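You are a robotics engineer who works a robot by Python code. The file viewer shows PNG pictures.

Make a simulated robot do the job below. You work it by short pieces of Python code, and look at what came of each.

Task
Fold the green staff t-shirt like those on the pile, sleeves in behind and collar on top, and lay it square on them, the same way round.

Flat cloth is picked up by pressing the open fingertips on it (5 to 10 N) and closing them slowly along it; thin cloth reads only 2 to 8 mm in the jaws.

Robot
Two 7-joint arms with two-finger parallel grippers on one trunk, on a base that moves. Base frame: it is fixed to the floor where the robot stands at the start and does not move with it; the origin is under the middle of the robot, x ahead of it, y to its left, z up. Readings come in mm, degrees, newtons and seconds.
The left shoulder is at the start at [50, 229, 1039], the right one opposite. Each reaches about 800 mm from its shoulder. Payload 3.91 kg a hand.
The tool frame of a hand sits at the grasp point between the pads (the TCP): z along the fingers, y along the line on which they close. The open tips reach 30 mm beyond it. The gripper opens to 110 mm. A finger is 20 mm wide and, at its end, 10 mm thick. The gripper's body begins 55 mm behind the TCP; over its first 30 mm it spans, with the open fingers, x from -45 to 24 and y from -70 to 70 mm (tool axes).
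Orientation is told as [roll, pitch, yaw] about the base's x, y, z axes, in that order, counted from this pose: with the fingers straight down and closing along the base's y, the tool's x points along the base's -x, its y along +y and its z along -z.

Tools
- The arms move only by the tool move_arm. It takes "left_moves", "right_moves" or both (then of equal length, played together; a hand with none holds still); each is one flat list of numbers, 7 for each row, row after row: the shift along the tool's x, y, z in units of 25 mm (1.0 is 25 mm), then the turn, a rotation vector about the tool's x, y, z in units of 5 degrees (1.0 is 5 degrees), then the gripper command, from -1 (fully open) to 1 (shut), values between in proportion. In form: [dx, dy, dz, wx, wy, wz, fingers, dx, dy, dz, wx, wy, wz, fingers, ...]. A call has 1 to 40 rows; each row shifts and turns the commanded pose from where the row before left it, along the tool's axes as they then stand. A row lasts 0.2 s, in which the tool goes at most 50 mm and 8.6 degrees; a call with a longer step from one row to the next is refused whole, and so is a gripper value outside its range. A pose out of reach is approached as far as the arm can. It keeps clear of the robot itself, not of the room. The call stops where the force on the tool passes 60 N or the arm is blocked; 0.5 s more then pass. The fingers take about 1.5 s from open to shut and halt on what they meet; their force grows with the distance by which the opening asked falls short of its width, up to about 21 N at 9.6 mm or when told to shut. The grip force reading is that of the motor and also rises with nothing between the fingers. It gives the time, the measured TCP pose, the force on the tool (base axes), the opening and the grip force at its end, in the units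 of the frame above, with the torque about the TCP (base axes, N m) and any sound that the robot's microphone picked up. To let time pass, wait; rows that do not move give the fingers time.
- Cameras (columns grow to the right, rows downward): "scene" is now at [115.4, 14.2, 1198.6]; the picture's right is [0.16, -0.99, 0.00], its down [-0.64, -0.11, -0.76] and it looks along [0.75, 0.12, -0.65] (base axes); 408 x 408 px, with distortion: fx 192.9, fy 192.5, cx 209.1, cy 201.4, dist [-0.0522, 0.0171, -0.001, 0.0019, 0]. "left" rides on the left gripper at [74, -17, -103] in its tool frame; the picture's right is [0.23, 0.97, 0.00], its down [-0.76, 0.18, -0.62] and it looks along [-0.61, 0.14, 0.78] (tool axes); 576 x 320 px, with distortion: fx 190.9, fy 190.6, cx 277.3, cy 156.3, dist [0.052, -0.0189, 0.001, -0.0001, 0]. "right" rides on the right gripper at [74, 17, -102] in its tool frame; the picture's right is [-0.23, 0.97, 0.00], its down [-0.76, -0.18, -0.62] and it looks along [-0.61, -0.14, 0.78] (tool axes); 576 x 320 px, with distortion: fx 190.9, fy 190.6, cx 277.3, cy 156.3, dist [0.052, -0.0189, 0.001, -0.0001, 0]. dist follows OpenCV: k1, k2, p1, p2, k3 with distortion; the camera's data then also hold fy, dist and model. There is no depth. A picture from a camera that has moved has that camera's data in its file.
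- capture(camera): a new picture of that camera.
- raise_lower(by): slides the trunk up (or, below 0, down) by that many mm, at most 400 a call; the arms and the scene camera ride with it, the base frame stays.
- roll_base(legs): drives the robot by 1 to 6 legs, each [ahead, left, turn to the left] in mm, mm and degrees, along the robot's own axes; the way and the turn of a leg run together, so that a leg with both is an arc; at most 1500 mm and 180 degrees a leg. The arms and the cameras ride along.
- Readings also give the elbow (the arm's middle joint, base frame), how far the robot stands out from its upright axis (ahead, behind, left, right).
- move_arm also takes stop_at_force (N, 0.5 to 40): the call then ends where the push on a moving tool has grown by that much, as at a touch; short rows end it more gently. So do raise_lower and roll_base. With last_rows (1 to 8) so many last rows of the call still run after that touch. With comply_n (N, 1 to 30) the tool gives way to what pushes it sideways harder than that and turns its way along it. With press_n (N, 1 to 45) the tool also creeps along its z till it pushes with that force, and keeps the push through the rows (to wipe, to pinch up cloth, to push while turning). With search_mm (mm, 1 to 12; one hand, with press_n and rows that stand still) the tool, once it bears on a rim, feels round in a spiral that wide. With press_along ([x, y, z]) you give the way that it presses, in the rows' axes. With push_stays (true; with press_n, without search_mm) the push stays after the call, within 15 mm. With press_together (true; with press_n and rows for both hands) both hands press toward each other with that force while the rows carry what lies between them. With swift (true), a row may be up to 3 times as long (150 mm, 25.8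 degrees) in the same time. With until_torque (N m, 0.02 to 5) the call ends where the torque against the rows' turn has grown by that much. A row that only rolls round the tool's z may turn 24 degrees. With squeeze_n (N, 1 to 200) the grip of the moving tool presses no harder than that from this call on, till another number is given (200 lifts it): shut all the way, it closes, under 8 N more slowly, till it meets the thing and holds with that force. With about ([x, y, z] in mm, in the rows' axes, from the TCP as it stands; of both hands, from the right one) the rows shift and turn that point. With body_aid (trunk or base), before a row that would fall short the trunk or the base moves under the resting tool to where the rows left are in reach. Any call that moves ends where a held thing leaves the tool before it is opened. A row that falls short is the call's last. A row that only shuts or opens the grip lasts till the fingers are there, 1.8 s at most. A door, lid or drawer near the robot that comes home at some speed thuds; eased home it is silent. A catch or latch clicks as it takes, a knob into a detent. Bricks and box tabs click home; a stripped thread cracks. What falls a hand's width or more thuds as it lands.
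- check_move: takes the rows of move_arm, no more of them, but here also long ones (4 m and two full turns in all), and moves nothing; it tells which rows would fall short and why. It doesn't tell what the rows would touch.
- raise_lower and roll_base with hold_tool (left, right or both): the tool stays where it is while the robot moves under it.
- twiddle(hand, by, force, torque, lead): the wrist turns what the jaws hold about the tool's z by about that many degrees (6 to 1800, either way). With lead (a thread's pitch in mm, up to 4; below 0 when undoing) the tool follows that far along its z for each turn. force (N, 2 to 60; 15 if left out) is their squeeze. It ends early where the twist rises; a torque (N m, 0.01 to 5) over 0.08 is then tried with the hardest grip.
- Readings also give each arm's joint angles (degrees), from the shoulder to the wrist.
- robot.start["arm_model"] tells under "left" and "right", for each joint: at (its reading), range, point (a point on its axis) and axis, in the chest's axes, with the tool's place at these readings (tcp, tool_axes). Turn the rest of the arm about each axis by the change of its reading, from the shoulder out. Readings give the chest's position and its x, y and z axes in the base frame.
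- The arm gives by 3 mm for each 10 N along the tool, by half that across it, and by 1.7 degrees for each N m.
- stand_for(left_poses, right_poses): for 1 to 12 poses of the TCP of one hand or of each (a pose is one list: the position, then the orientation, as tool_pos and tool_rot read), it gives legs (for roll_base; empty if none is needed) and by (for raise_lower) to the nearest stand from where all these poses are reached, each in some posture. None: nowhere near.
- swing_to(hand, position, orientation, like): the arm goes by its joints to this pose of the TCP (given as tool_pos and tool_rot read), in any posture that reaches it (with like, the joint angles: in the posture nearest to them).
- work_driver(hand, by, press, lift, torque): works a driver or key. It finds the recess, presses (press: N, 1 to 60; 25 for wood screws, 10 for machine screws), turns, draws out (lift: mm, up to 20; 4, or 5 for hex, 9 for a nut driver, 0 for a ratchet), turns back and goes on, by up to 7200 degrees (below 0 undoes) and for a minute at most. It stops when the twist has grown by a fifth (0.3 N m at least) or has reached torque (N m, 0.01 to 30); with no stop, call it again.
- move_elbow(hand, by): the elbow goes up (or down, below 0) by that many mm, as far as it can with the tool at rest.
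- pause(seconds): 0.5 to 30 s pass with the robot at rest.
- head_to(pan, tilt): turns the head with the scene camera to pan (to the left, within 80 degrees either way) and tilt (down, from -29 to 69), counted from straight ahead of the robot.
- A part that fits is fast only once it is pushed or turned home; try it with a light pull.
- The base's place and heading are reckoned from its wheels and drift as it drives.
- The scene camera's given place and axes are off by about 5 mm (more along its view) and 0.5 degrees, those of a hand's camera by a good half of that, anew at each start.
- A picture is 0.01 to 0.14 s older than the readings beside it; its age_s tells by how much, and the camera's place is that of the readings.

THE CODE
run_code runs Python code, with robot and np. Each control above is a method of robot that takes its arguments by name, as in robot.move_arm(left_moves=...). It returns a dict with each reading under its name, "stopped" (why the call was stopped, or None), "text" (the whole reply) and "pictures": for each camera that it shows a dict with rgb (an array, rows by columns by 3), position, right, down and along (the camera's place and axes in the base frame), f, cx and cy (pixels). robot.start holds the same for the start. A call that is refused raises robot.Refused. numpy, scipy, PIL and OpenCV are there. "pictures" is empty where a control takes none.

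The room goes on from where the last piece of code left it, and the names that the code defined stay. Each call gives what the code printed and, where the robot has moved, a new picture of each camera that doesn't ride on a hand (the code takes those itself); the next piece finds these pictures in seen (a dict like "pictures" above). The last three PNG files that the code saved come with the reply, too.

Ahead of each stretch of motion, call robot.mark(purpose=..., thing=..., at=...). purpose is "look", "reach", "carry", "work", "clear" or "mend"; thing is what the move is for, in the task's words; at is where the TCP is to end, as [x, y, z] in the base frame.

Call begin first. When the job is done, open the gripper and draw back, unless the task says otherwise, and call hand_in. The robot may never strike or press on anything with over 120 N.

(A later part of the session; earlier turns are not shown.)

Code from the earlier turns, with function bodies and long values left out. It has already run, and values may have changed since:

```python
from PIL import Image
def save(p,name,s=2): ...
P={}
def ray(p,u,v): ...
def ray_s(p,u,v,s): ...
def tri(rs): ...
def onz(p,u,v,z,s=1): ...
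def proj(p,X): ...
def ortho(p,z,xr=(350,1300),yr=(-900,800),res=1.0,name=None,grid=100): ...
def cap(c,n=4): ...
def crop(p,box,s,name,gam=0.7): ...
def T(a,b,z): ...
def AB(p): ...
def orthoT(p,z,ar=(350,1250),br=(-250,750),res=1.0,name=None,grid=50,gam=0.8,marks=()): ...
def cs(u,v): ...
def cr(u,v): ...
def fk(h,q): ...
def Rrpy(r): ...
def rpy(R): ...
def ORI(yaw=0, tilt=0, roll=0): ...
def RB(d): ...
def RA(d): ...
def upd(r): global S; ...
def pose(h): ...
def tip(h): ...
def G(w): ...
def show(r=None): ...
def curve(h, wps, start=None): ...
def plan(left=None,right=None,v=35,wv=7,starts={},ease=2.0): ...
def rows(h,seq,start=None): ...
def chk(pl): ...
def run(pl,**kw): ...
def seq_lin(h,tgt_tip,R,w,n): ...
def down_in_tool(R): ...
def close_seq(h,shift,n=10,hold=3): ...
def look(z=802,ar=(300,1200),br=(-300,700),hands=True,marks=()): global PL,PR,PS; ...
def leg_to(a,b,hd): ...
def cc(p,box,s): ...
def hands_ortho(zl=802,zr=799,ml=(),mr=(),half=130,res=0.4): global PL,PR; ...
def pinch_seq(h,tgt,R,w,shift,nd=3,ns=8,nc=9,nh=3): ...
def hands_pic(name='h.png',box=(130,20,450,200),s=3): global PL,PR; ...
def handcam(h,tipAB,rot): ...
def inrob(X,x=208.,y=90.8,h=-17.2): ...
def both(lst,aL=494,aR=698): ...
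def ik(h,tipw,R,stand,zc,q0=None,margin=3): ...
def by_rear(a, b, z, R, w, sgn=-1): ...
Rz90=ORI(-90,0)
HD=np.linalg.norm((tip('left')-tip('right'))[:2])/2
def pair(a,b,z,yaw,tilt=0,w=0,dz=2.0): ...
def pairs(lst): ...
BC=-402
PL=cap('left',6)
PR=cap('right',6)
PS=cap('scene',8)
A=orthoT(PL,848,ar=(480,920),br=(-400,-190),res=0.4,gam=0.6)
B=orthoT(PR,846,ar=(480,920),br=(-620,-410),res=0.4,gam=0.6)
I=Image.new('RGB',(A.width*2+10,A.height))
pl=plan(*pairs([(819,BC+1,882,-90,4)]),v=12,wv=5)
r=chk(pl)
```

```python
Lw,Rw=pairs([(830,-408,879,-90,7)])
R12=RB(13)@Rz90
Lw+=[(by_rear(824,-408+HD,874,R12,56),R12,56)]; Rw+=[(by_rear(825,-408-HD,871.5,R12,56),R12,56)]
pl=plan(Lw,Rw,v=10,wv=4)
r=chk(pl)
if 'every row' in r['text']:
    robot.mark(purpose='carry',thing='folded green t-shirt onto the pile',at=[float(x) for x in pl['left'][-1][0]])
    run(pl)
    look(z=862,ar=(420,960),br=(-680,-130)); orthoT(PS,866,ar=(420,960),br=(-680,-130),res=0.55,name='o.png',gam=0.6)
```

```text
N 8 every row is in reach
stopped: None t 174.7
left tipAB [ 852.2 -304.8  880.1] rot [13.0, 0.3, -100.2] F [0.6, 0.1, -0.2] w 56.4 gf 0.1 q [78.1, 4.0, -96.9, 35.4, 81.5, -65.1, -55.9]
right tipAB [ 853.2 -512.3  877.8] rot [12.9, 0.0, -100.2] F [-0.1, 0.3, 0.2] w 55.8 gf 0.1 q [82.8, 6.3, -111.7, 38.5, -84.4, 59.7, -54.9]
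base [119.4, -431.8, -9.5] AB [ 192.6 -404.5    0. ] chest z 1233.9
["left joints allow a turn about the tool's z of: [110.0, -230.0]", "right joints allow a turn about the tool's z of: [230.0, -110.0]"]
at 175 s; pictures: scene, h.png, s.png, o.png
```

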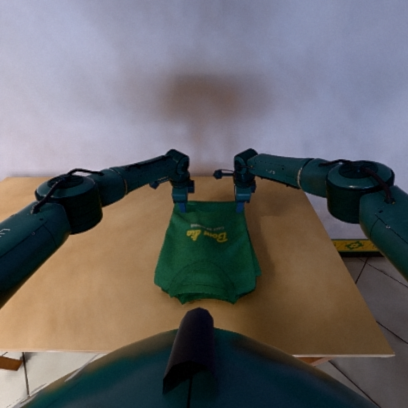

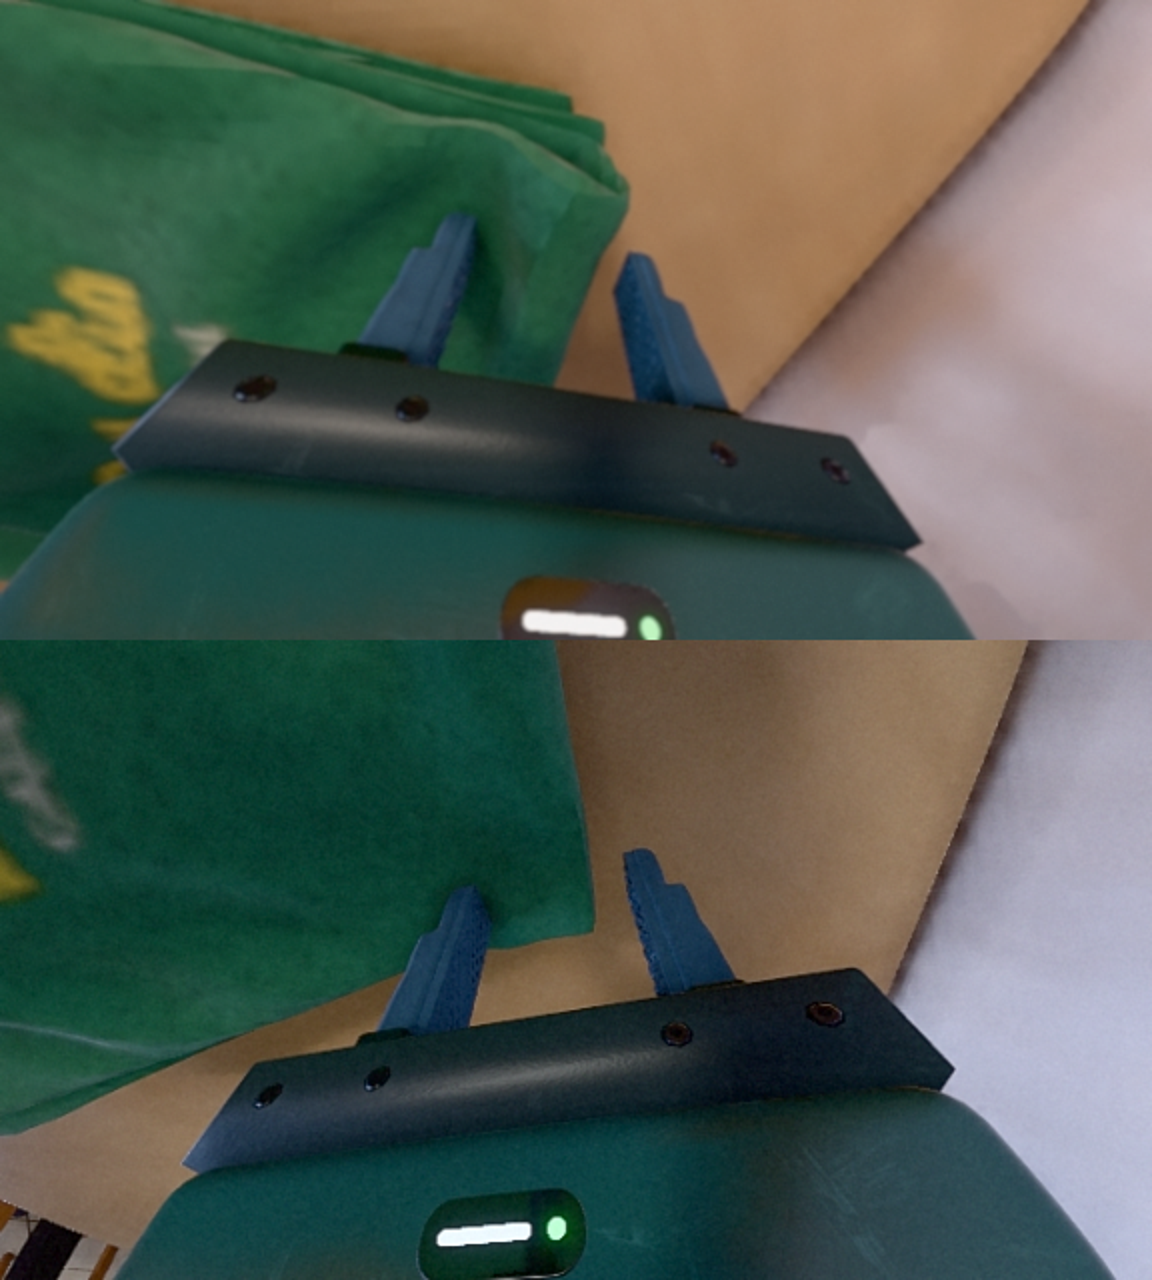

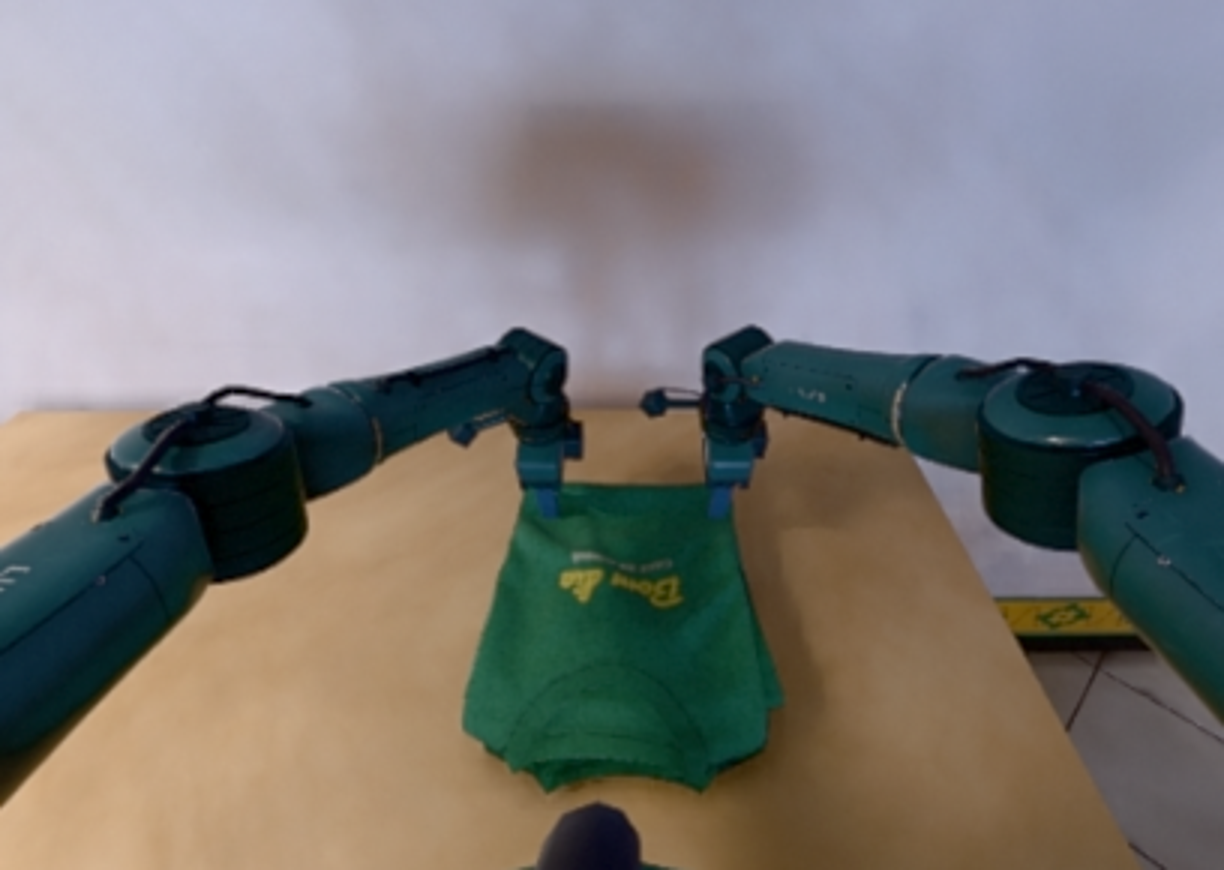

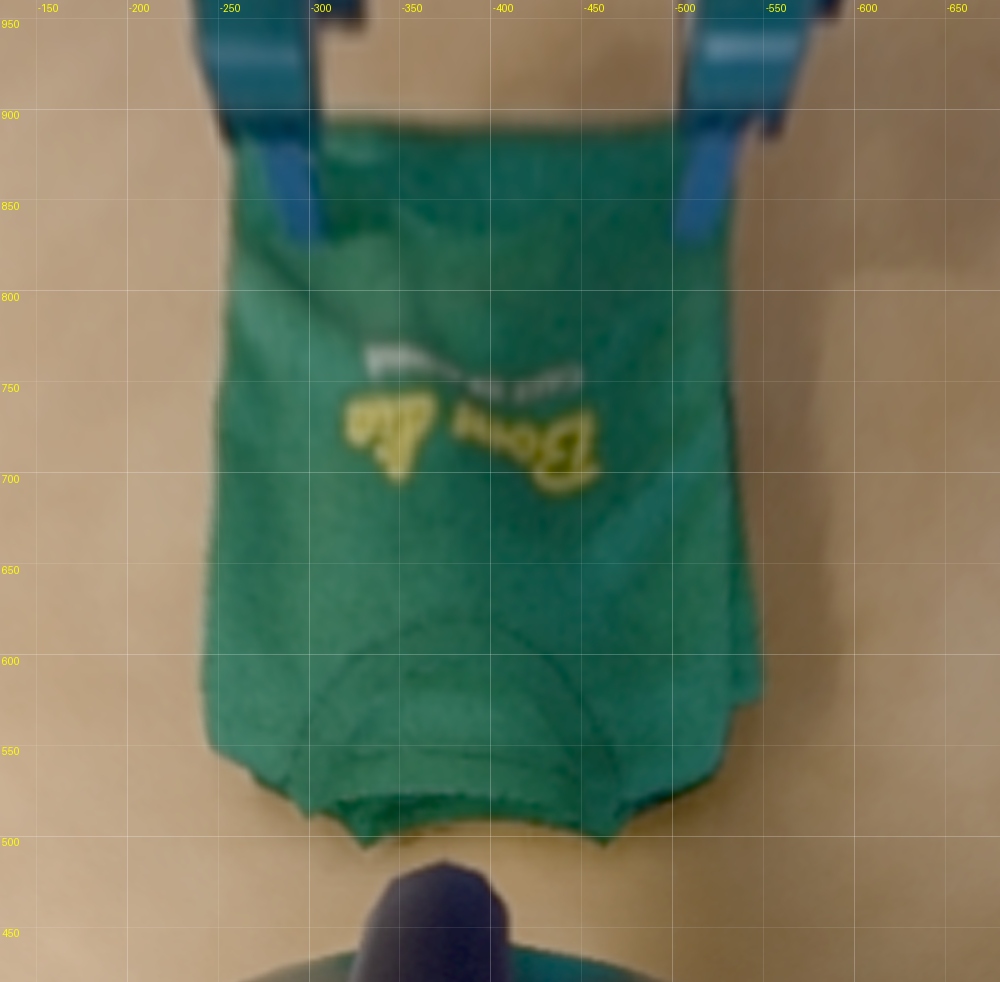

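```python
pl=plan([(T(842,-298,925),RB(12)@Rz90,70),(T(720,-150,985),ORI(-90,0),110)],[(T(843,-518,923),RB(12)@Rz90,70),(T(720,-660,985),ORI(-90,0),110)],v=32,wv=6)
r=chk(pl)
if 'every row' in r['text']:
    robot.mark(purpose='clear',thing='folded green t-shirt on the pile',at=[float(x) for x in pl['left'][-1][0]])
    run(pl)
    PS=cap('scene',8);PL=cap('left',8);PR=cap('right',2)
    orthoT(PS,868,ar=(450,950),br=(-650,-150),res=0.5,name='o.png',gam=0.55)
    crop(PL,(100,20,470,200),3,'l.png',0.6)
    crop(PS,(140,185,275,320),8,'c1.png',0.55)
```

```text
N 10 every row is in reach
stopped: None t 181.7
left tipAB [ 720.4 -149.2  984.4] rot [0.3, -0.3, -100.0] F [0.4, -0.2, -0.4] w 108.9 gf 0.1 q [91.3, 43.8, -97.1, 84.3, 91.6, -83.5, -50.1]
right tipAB [ 720.1 -659.5  985.7] rot [0.1, -0.2, -99.9] F [0.3, 0.3, 0.1] w 108.0 gf 0.1 q [102.6, 43.0, -114.2, 85.1, -79.4, 75.6, -50.9]
base [119.4, -431.8, -9.5] AB [ 192.6 -404.5    0. ] chest z 1233.0
["left joints allow a turn about the tool's z of: [120.0, -220.0]", "right joints allow a turn about the tool's z of: [230.0, -120.0]"]
at 182 s; pictures: scene, o.png, l.png, c1.png
```

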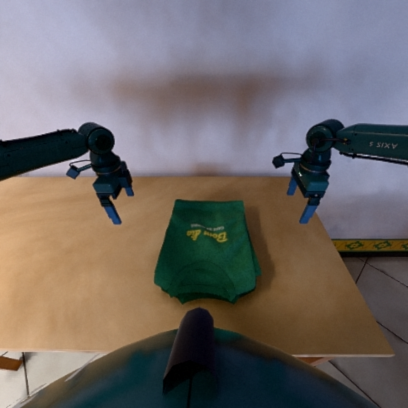

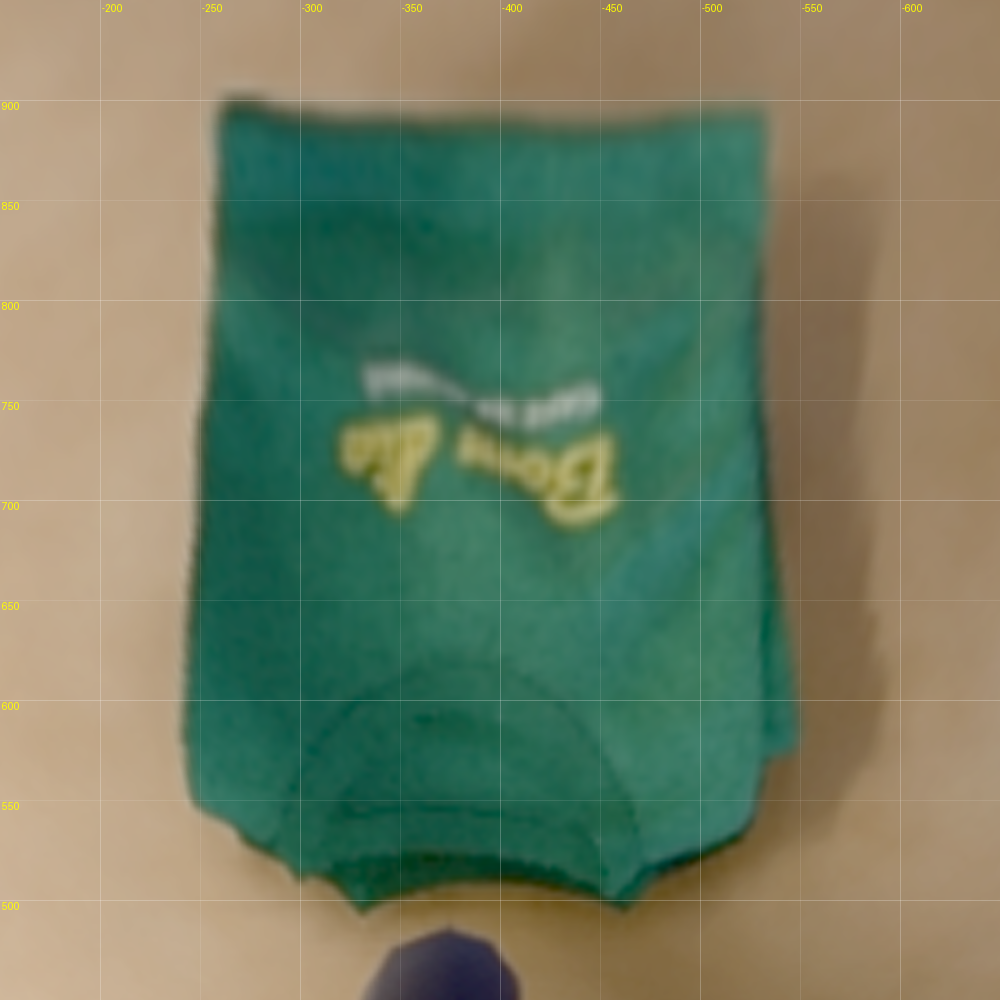

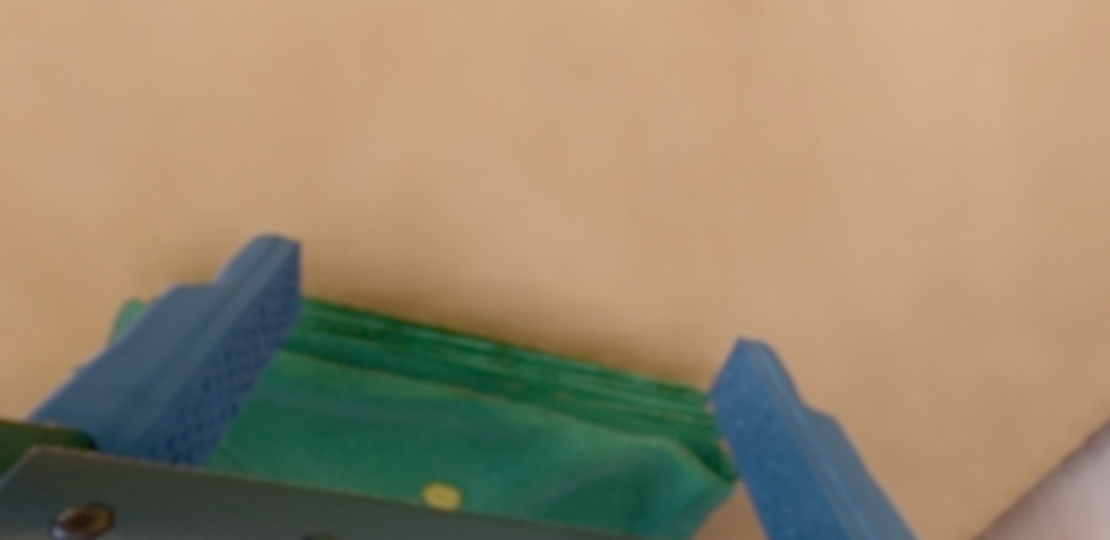

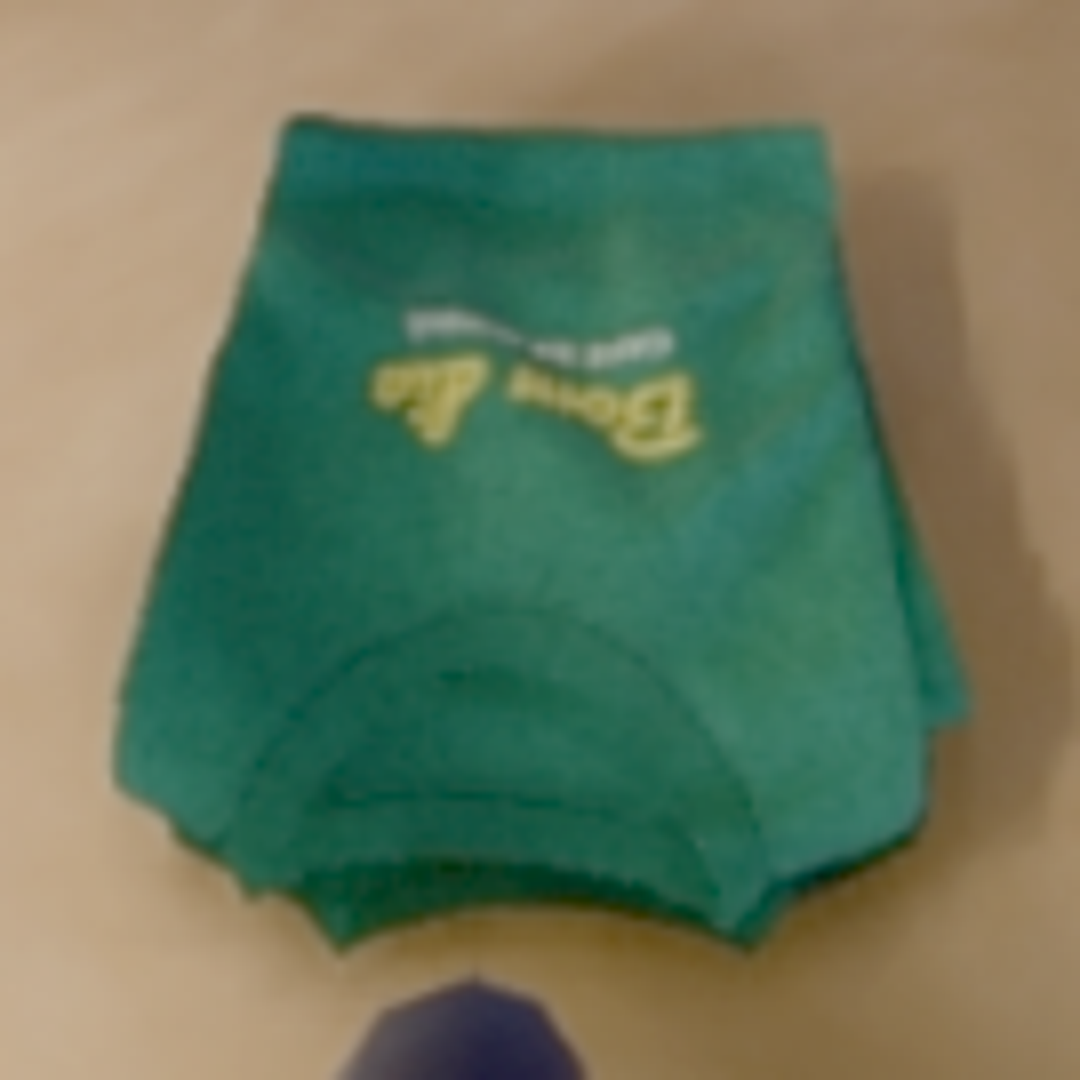

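```python
l1=cc(PL,(100,20),3); s1=cc(PS,(140,185),8)
for n,u,v in[('print a',(440,497),(392,388)),('far left corner',(735,478),(288,120)),('left shoulder',(128,303),(118,778))]:
    x,e=tri([l1(*u),s1(*v)]); print(n,AB(x),e)
A=orthoT(PL,850,ar=(480,920),br=(-400,-190),res=0.5,gam=0.6); B=orthoT(P['pileL'],848,ar=(480,920),br=(-600,-190),res=0.5,gam=0.6)
I=Image.new('RGB',(A.width+B.width+10,A.height)); I.paste(A,(0,0)); I.paste(B,(A.width+10,0)); I.save('o2.png')
crop(PL,(170,100,370,200),6,'l.png',0.55)
save(PR,'r.png',2)
```

```text
print a [ 707.3 -331.3  888.1] [0.5, 0.5]
far left corner [ 860.7 -268.9  898.8] [0.9, 0.9]
left shoulder [ 548.4 -248.   871.2] [0.2, 0.2]
at 182 s; pictures: o2.png, l.png, r.png
```

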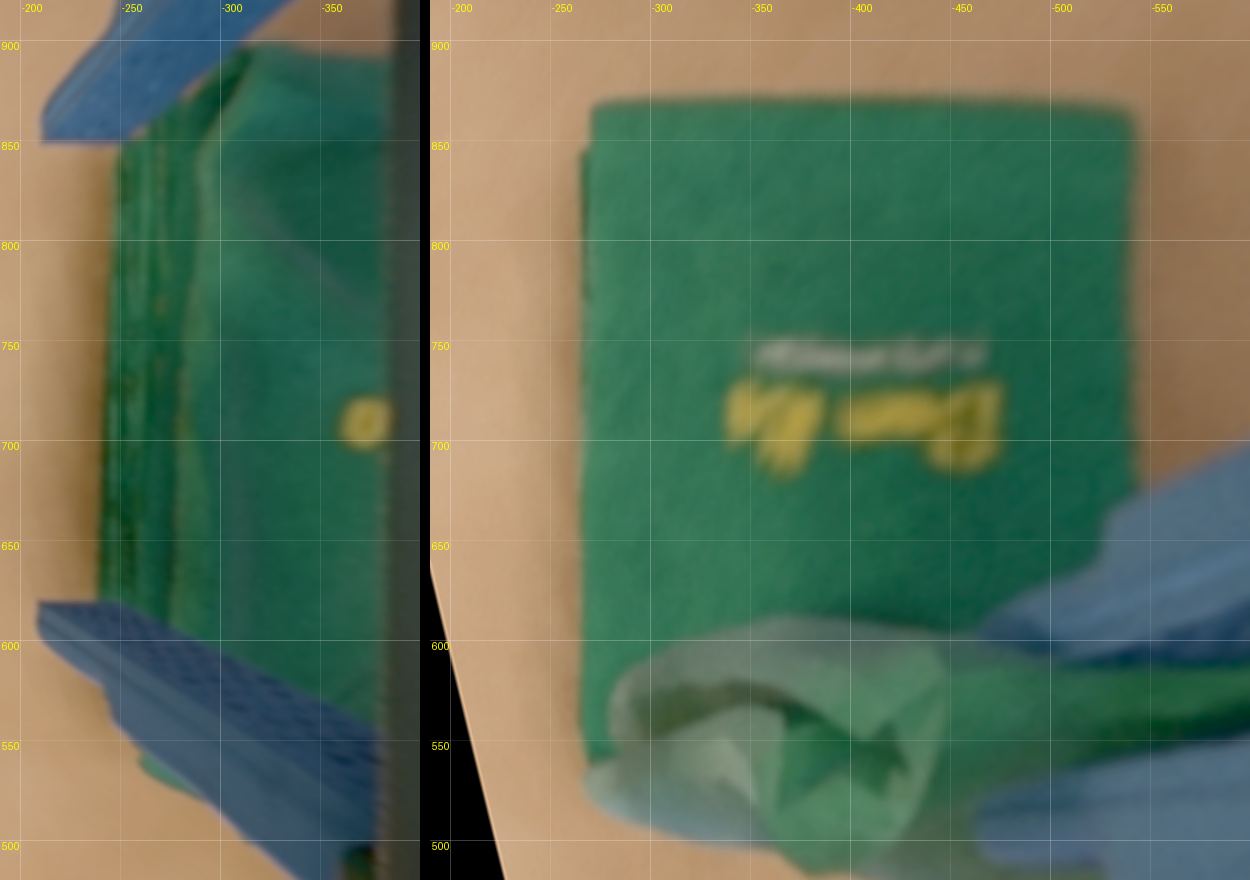

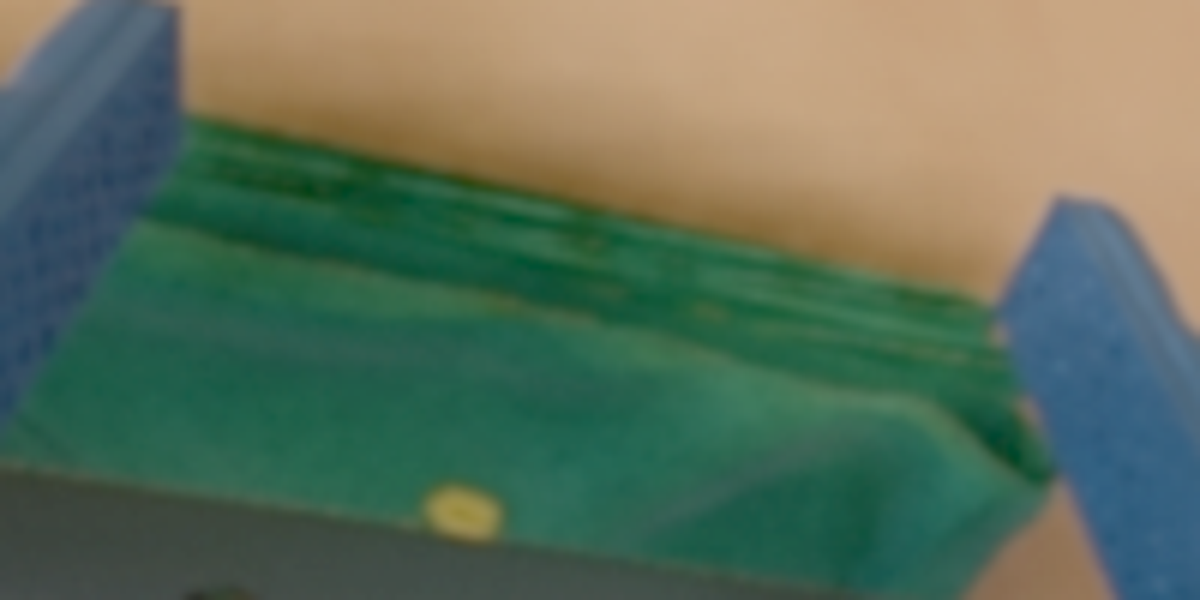

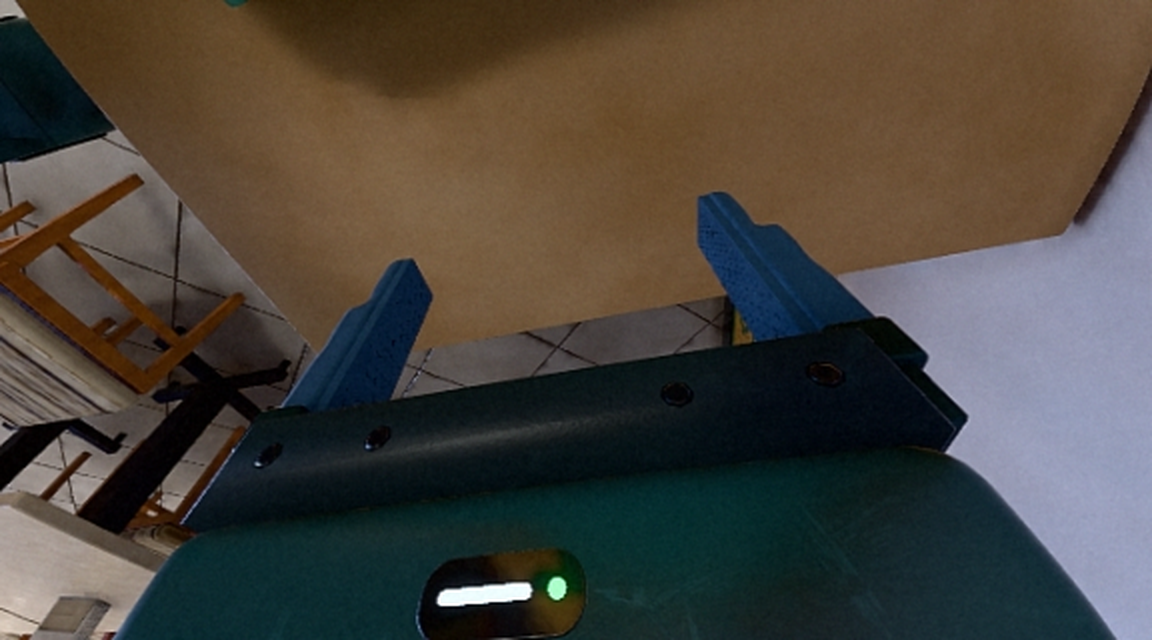

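```python
PS_before=PS
Rp=Rz90
pl=plan([(T(775,-270,950),Rp,110),(T(796,-308,912),Rp,110)],[(T(775,-530,948),Rp,110),(T(796,-488,910),Rp,110)],v=35)
r=chk(pl)
if 'every row' in r['text']:
    robot.mark(purpose='work',thing='pat the folded green t-shirt flat on the pile',at=[float(x) for x in T(796,-308,890)])
    run(pl)
    pl={'left':seq_lin('left',T(796,-308,858),Rp,110,8),'right':seq_lin('right',T(796,-488,855.5),Rp,110,8)}
    run(pl,stop_at_force=5)
    hands_pic(box=(0,0,576,220),s=2)
    pl=plan([(T(796,-308,925),Rp,110)],[(T(796,-488,923),Rp,110)],v=25)
    run(pl)
    PS=cap('scene',8); PL2=cap('left',4); PR2=cap('right',4)
    A=orthoT(PS_before,868,ar=(450,950),br=(-600,-200),res=0.65,gam=0.55); B=orthoT(PS,868,ar=(450,950),br=(-600,-200),res=0.65,gam=0.55)
    I=Image.new('RGB',(A.width+B.width+10,A.height)); I.paste(A,(0,0)); I.paste(B,(A.width+10,0)); I.save('o2.png')
    hands_pic('h2.png',box=(0,0,576,220),s=2)
```

```text
N 8 every row is in reach
stopped: None t 183.7
left tipAB [ 795.5 -307.3  910.7] rot [-0.2, 0.1, -100.0] F [0.4, 0.0, -0.2] w 108.9 gf 0.1 q [82.1, 7.8, -96.9, 44.3, 90.2, -79.1, -53.5]
right tipAB [ 795.9 -487.7  909.9] rot [0.0, 0.2, -99.8] F [-0.1, 0.0, 0.4] w 108.0 gf 0.0 q [87.4, 6.8, -111.2, 45.0, -76.1, 73.0, -53.1]
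base [119.4, -431.8, -9.5] AB [ 192.6 -404.5    0. ] chest z 1233.5
["left joints allow a turn about the tool's z of: [110.0, -220.0]", "right joints allow a turn about the tool's z of: [230.0, -120.0]"]
stopped: stopped in row 8 (left hand): the force on the tool changed by as much as was asked; the commanded pose now lies on the row's line, as far along as the tool got t 186.3
left tipAB [ 796.6 -308.6  872. ] rot [0.4, 0.1, -100.2] F [0.1, 0.2, 2.2] w 108.9 gf 0.0 q [77.9, 5.4, -96.7, 39.2, 88.1, -75.5, -55.8]
right tipAB [ 795.5 -488.1  867.3] rot [0.1, 0.2, -99.8] F [0.6, 0.4, 1.4] w 108.3 gf 0.2 q [82.4, 4.4, -111.7, 39.5, -77.3, 69.9, -55.4]
base [119.4, -431.8, -9.5] AB [ 192.6 -404.5    0. ] chest z 1233.5
["left joints allow a turn about the tool's z of: [110.0, -230.0]", "right joints allow a turn about the tool's z of: [230.0, -110.0]", "stopped in row 8 (left hand): the force on the tool changed by as much as was asked; the commanded pose now lies on the row's line, as far along as the tool got"]
stopped: None t 187.9
left tipAB [ 796.  -307.6  923.9] rot [-0.4, 0.1, -100.1] F [-0.2, 0.1, -0.3] w 108.9 gf 0.0 q [82.5, 8.2, -94.3, 44.9, 88.6, -81.3, -53.4]
right tipAB [ 796.9 -487.9  922.5] rot [0.0, -0.4, -100.4] F [-0.1, 0.2, -0.1] w 108.0 gf 0.1 q [88.5, 6.9, -110.5, 45.5, -76.5, 74.6, -52.1]
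base [119.4, -431.8, -9.5] AB [ 192.6 -404.5    0. ] chest z 1233.5
["left joints allow a turn about the tool's z of: [110.0, -220.0]", "right joints allow a turn about the tool's z of: [230.0, -120.0]"]
at 188 s; pictures: scene, h.png, o2.png, h2.png
```

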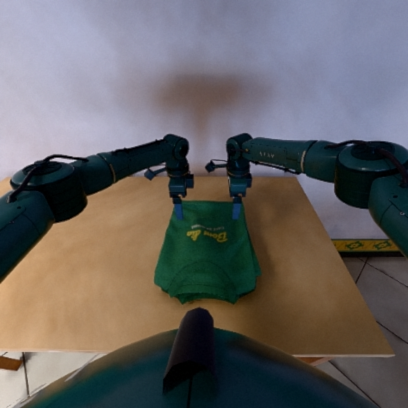

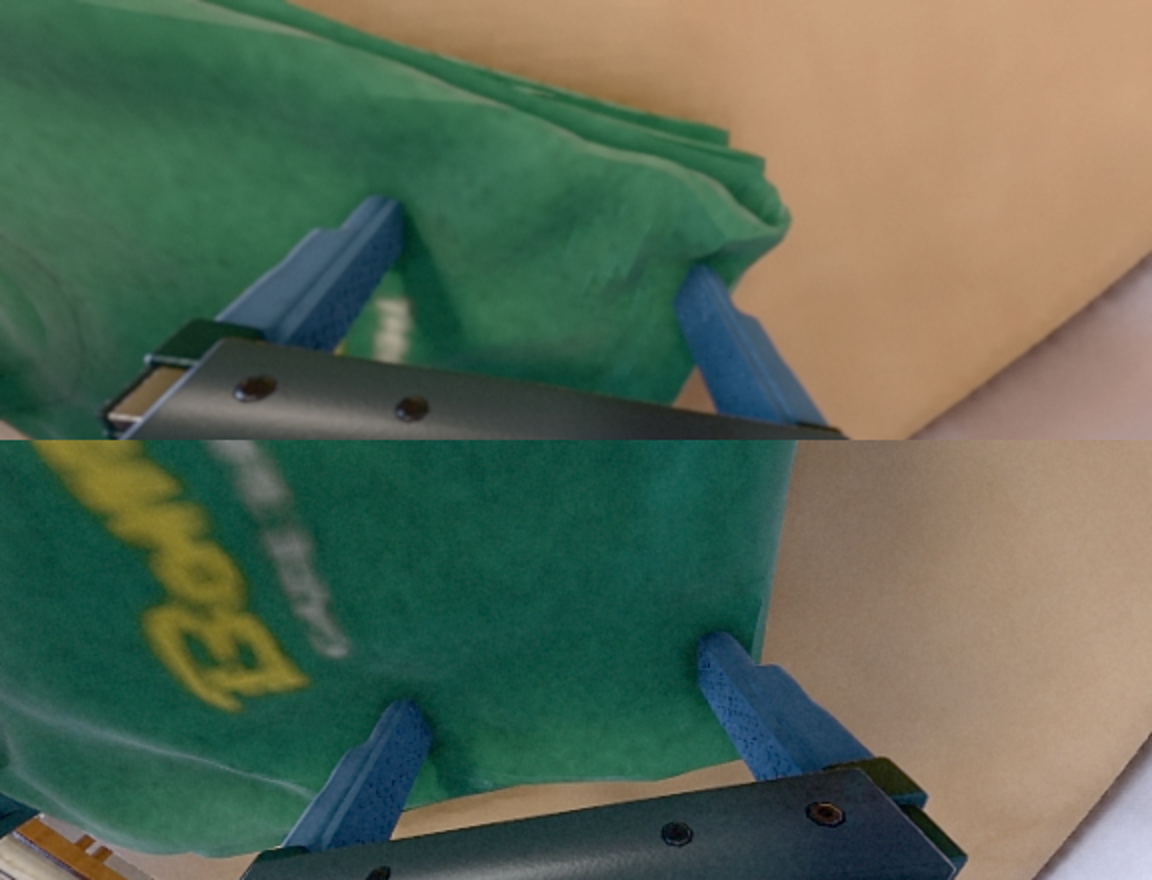

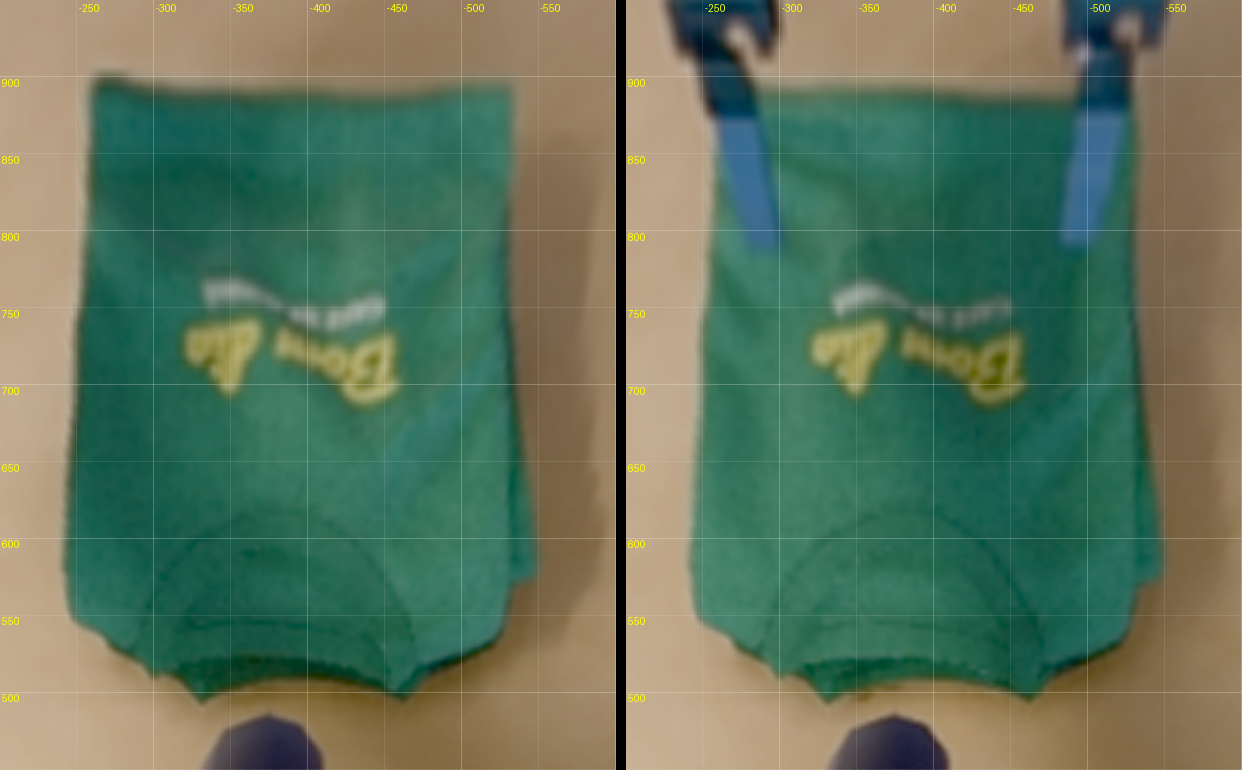

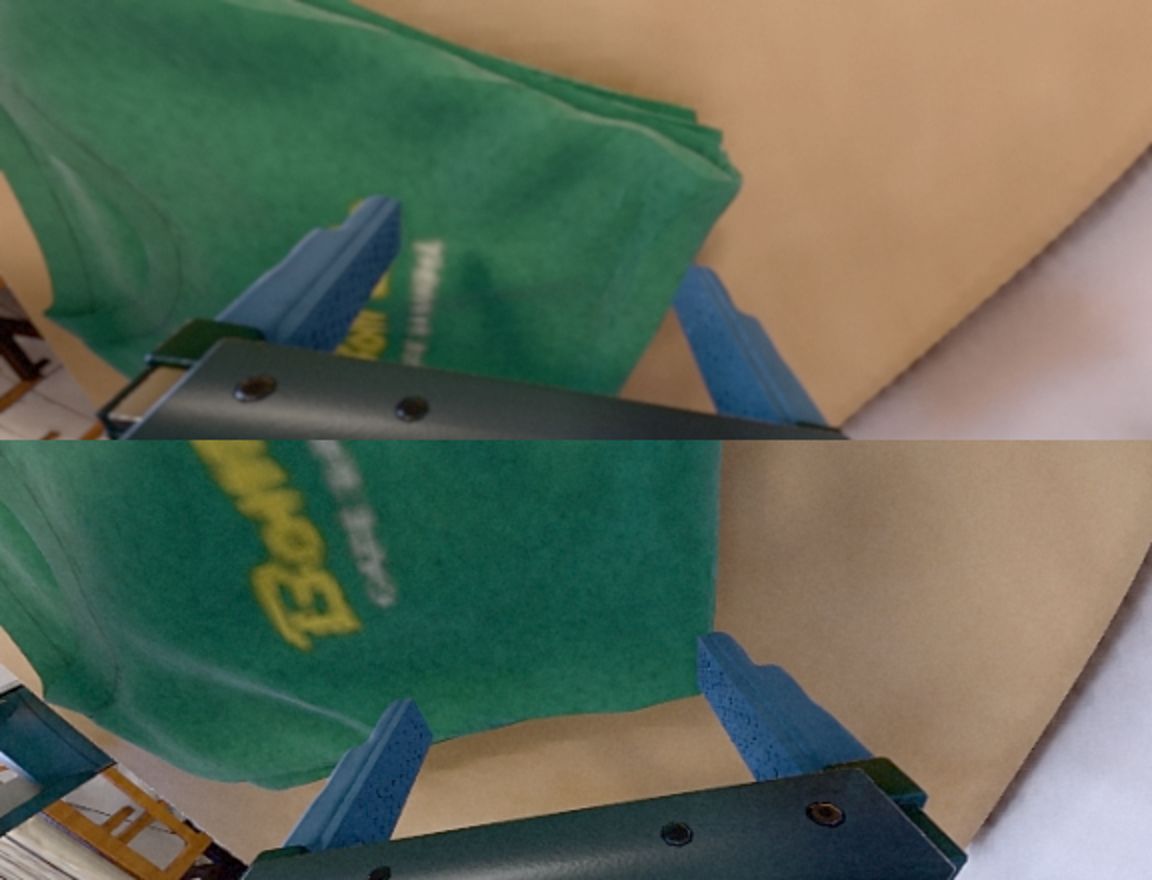

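```python
pl=plan([(T(760,-260,975),Rz90,110),(T(620,-160,1050),Rz90,110)],[(T(760,-545,975),Rz90,110),(T(620,-650,1050),Rz90,110)],v=35)
r=chk(pl)
print(r['text'] if isinstance(r,dict) else r)
```

```text
N 10 every row is in reach
every row is in reach
at 188 s; pictures: scene
```

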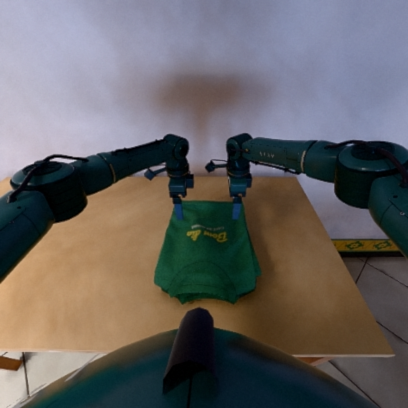

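```python
robot.mark(purpose='clear', thing='folded green t-shirt on the pile', at=[float(x) for x in T(620,-160,1080)])
r=run(pl)
PS=cap('scene')
orthoT(PS,868,ar=(450,950),br=(-650,-150),res=0.5,name='o.png',gam=0.55)
print(tip('left'),tip('right'))
```

```text
stopped: None t 190.4
left tipAB [ 619.5 -161.  1050.2] rot [0.0, 0.0, -99.6] F [0.5, 0.0, -0.4] w 108.9 gf 0.1 q [96.0, 55.5, -91.1, 110.7, 94.5, -92.4, -34.8]
right tipAB [ 620.1 -650.4 1049.7] rot [-0.2, 0.4, -99.9] F [-0.3, 0.6, 0.0] w 108.0 gf 0.1 q [113.3, 55.8, -112.6, 111.1, -78.6, 82.5, -37.7]
base [119.4, -431.8, -9.5] AB [ 192.6 -404.5    0. ] chest z 1236.1
["left joints allow a turn about the tool's z of: [130.0, -200.0]", "right joints allow a turn about the tool's z of: [210.0, -130.0]"]
[ 582.1 -266.1 1050.2] [ 497.73284804 -748.17567778 1049.70091384]
at 190 s; pictures: scene, o.png
```

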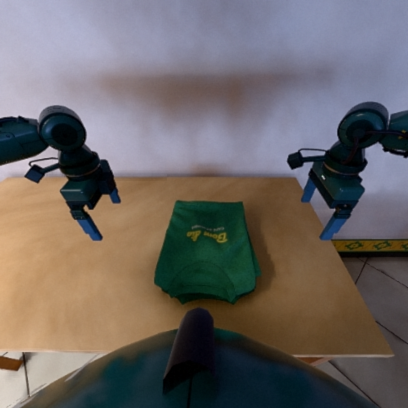

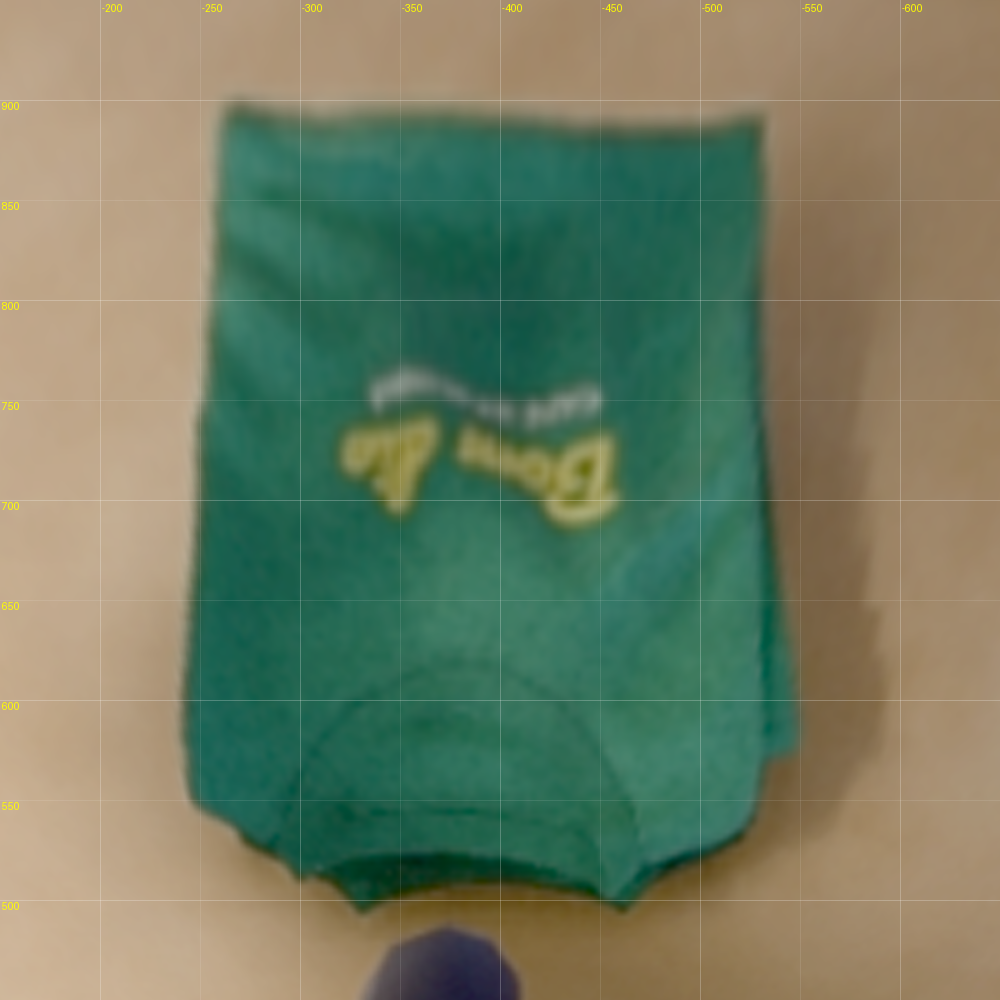

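```python
from PIL import Image
ims=[]
for c in ('left','right'):
    P=cap(c)
    a=np.asarray(P['rgb']).astype(float)
    a=(255*(a/255)**0.7).clip(0,255).astype(np.uint8)
    Image.fromarray(a).resize((1152,640),Image.LANCZOS).save(f'fin_{c}.png')
a=np.asarray(PS['rgb']).astype(float)
a=(255*(a/255)**0.6).clip(0,255).astype(np.uint8)
Image.fromarray(a[180:330,130:290]).resize((960,900),Image.LANCZOS).save('fin_scene.png')
```

```text
at 190 s; pictures: fin_left.png, fin_right.png, fin_scene.png
```

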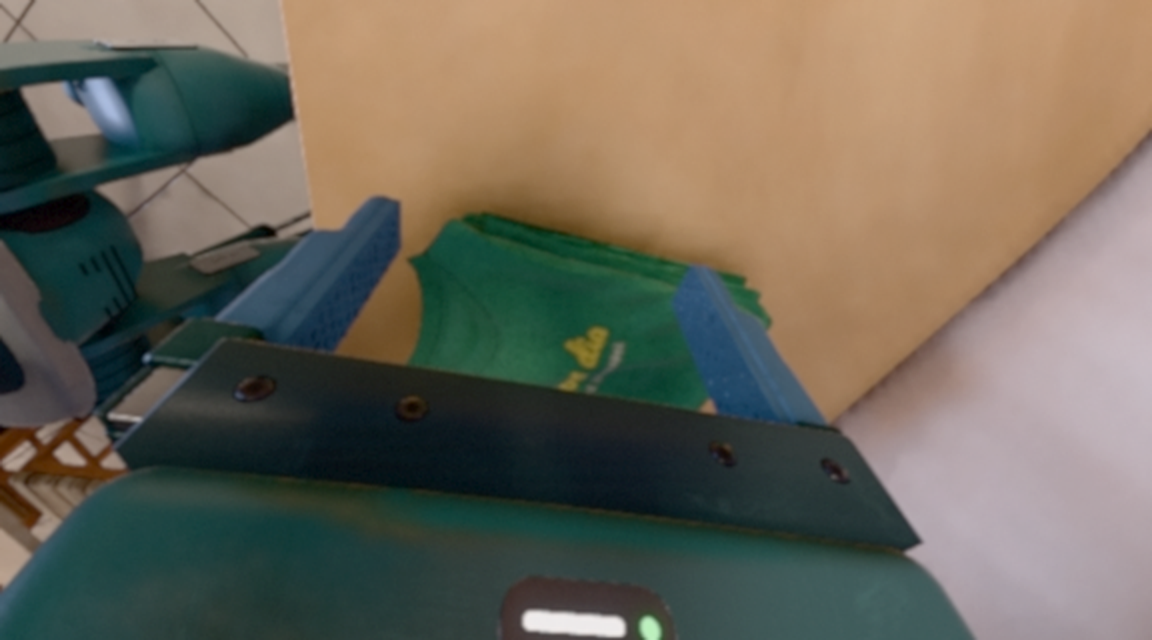

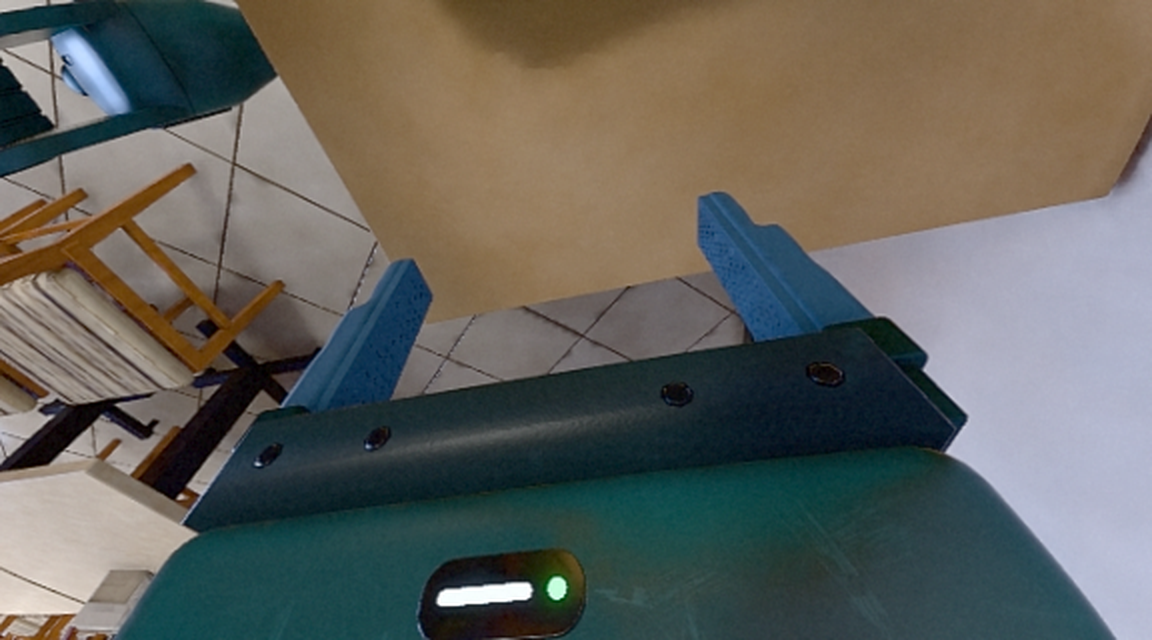

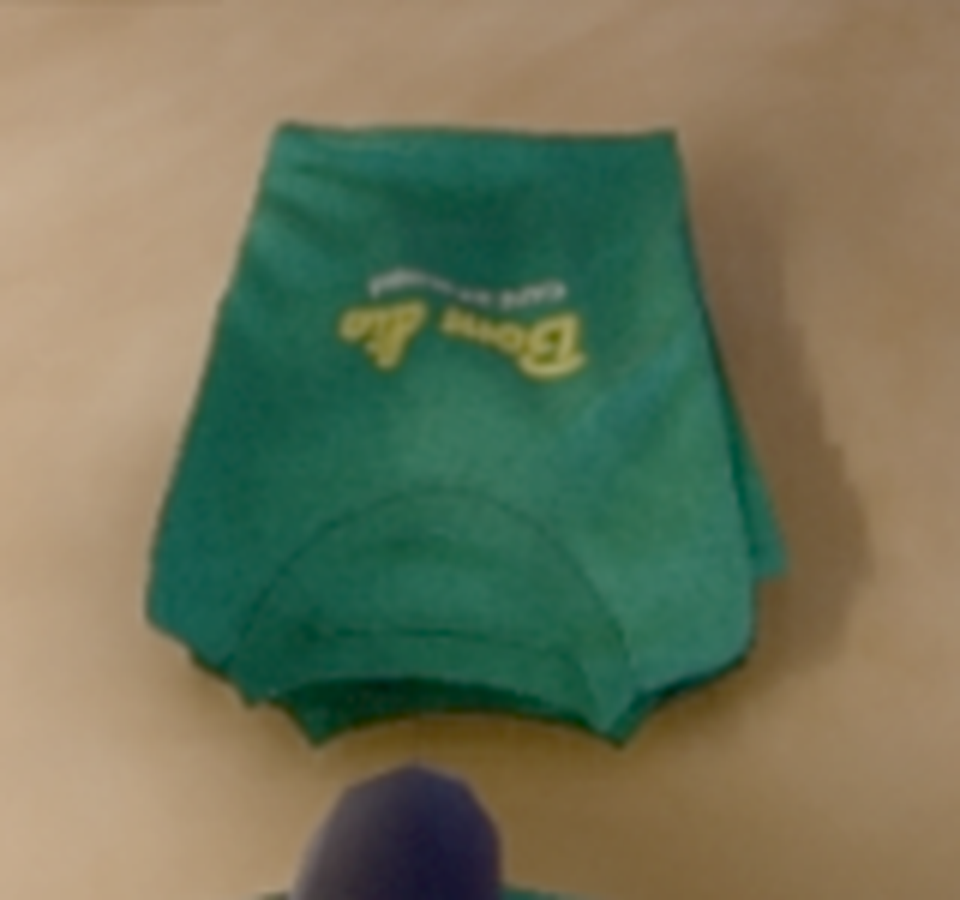

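Request:
hand_in()

```text
Handed in.
```

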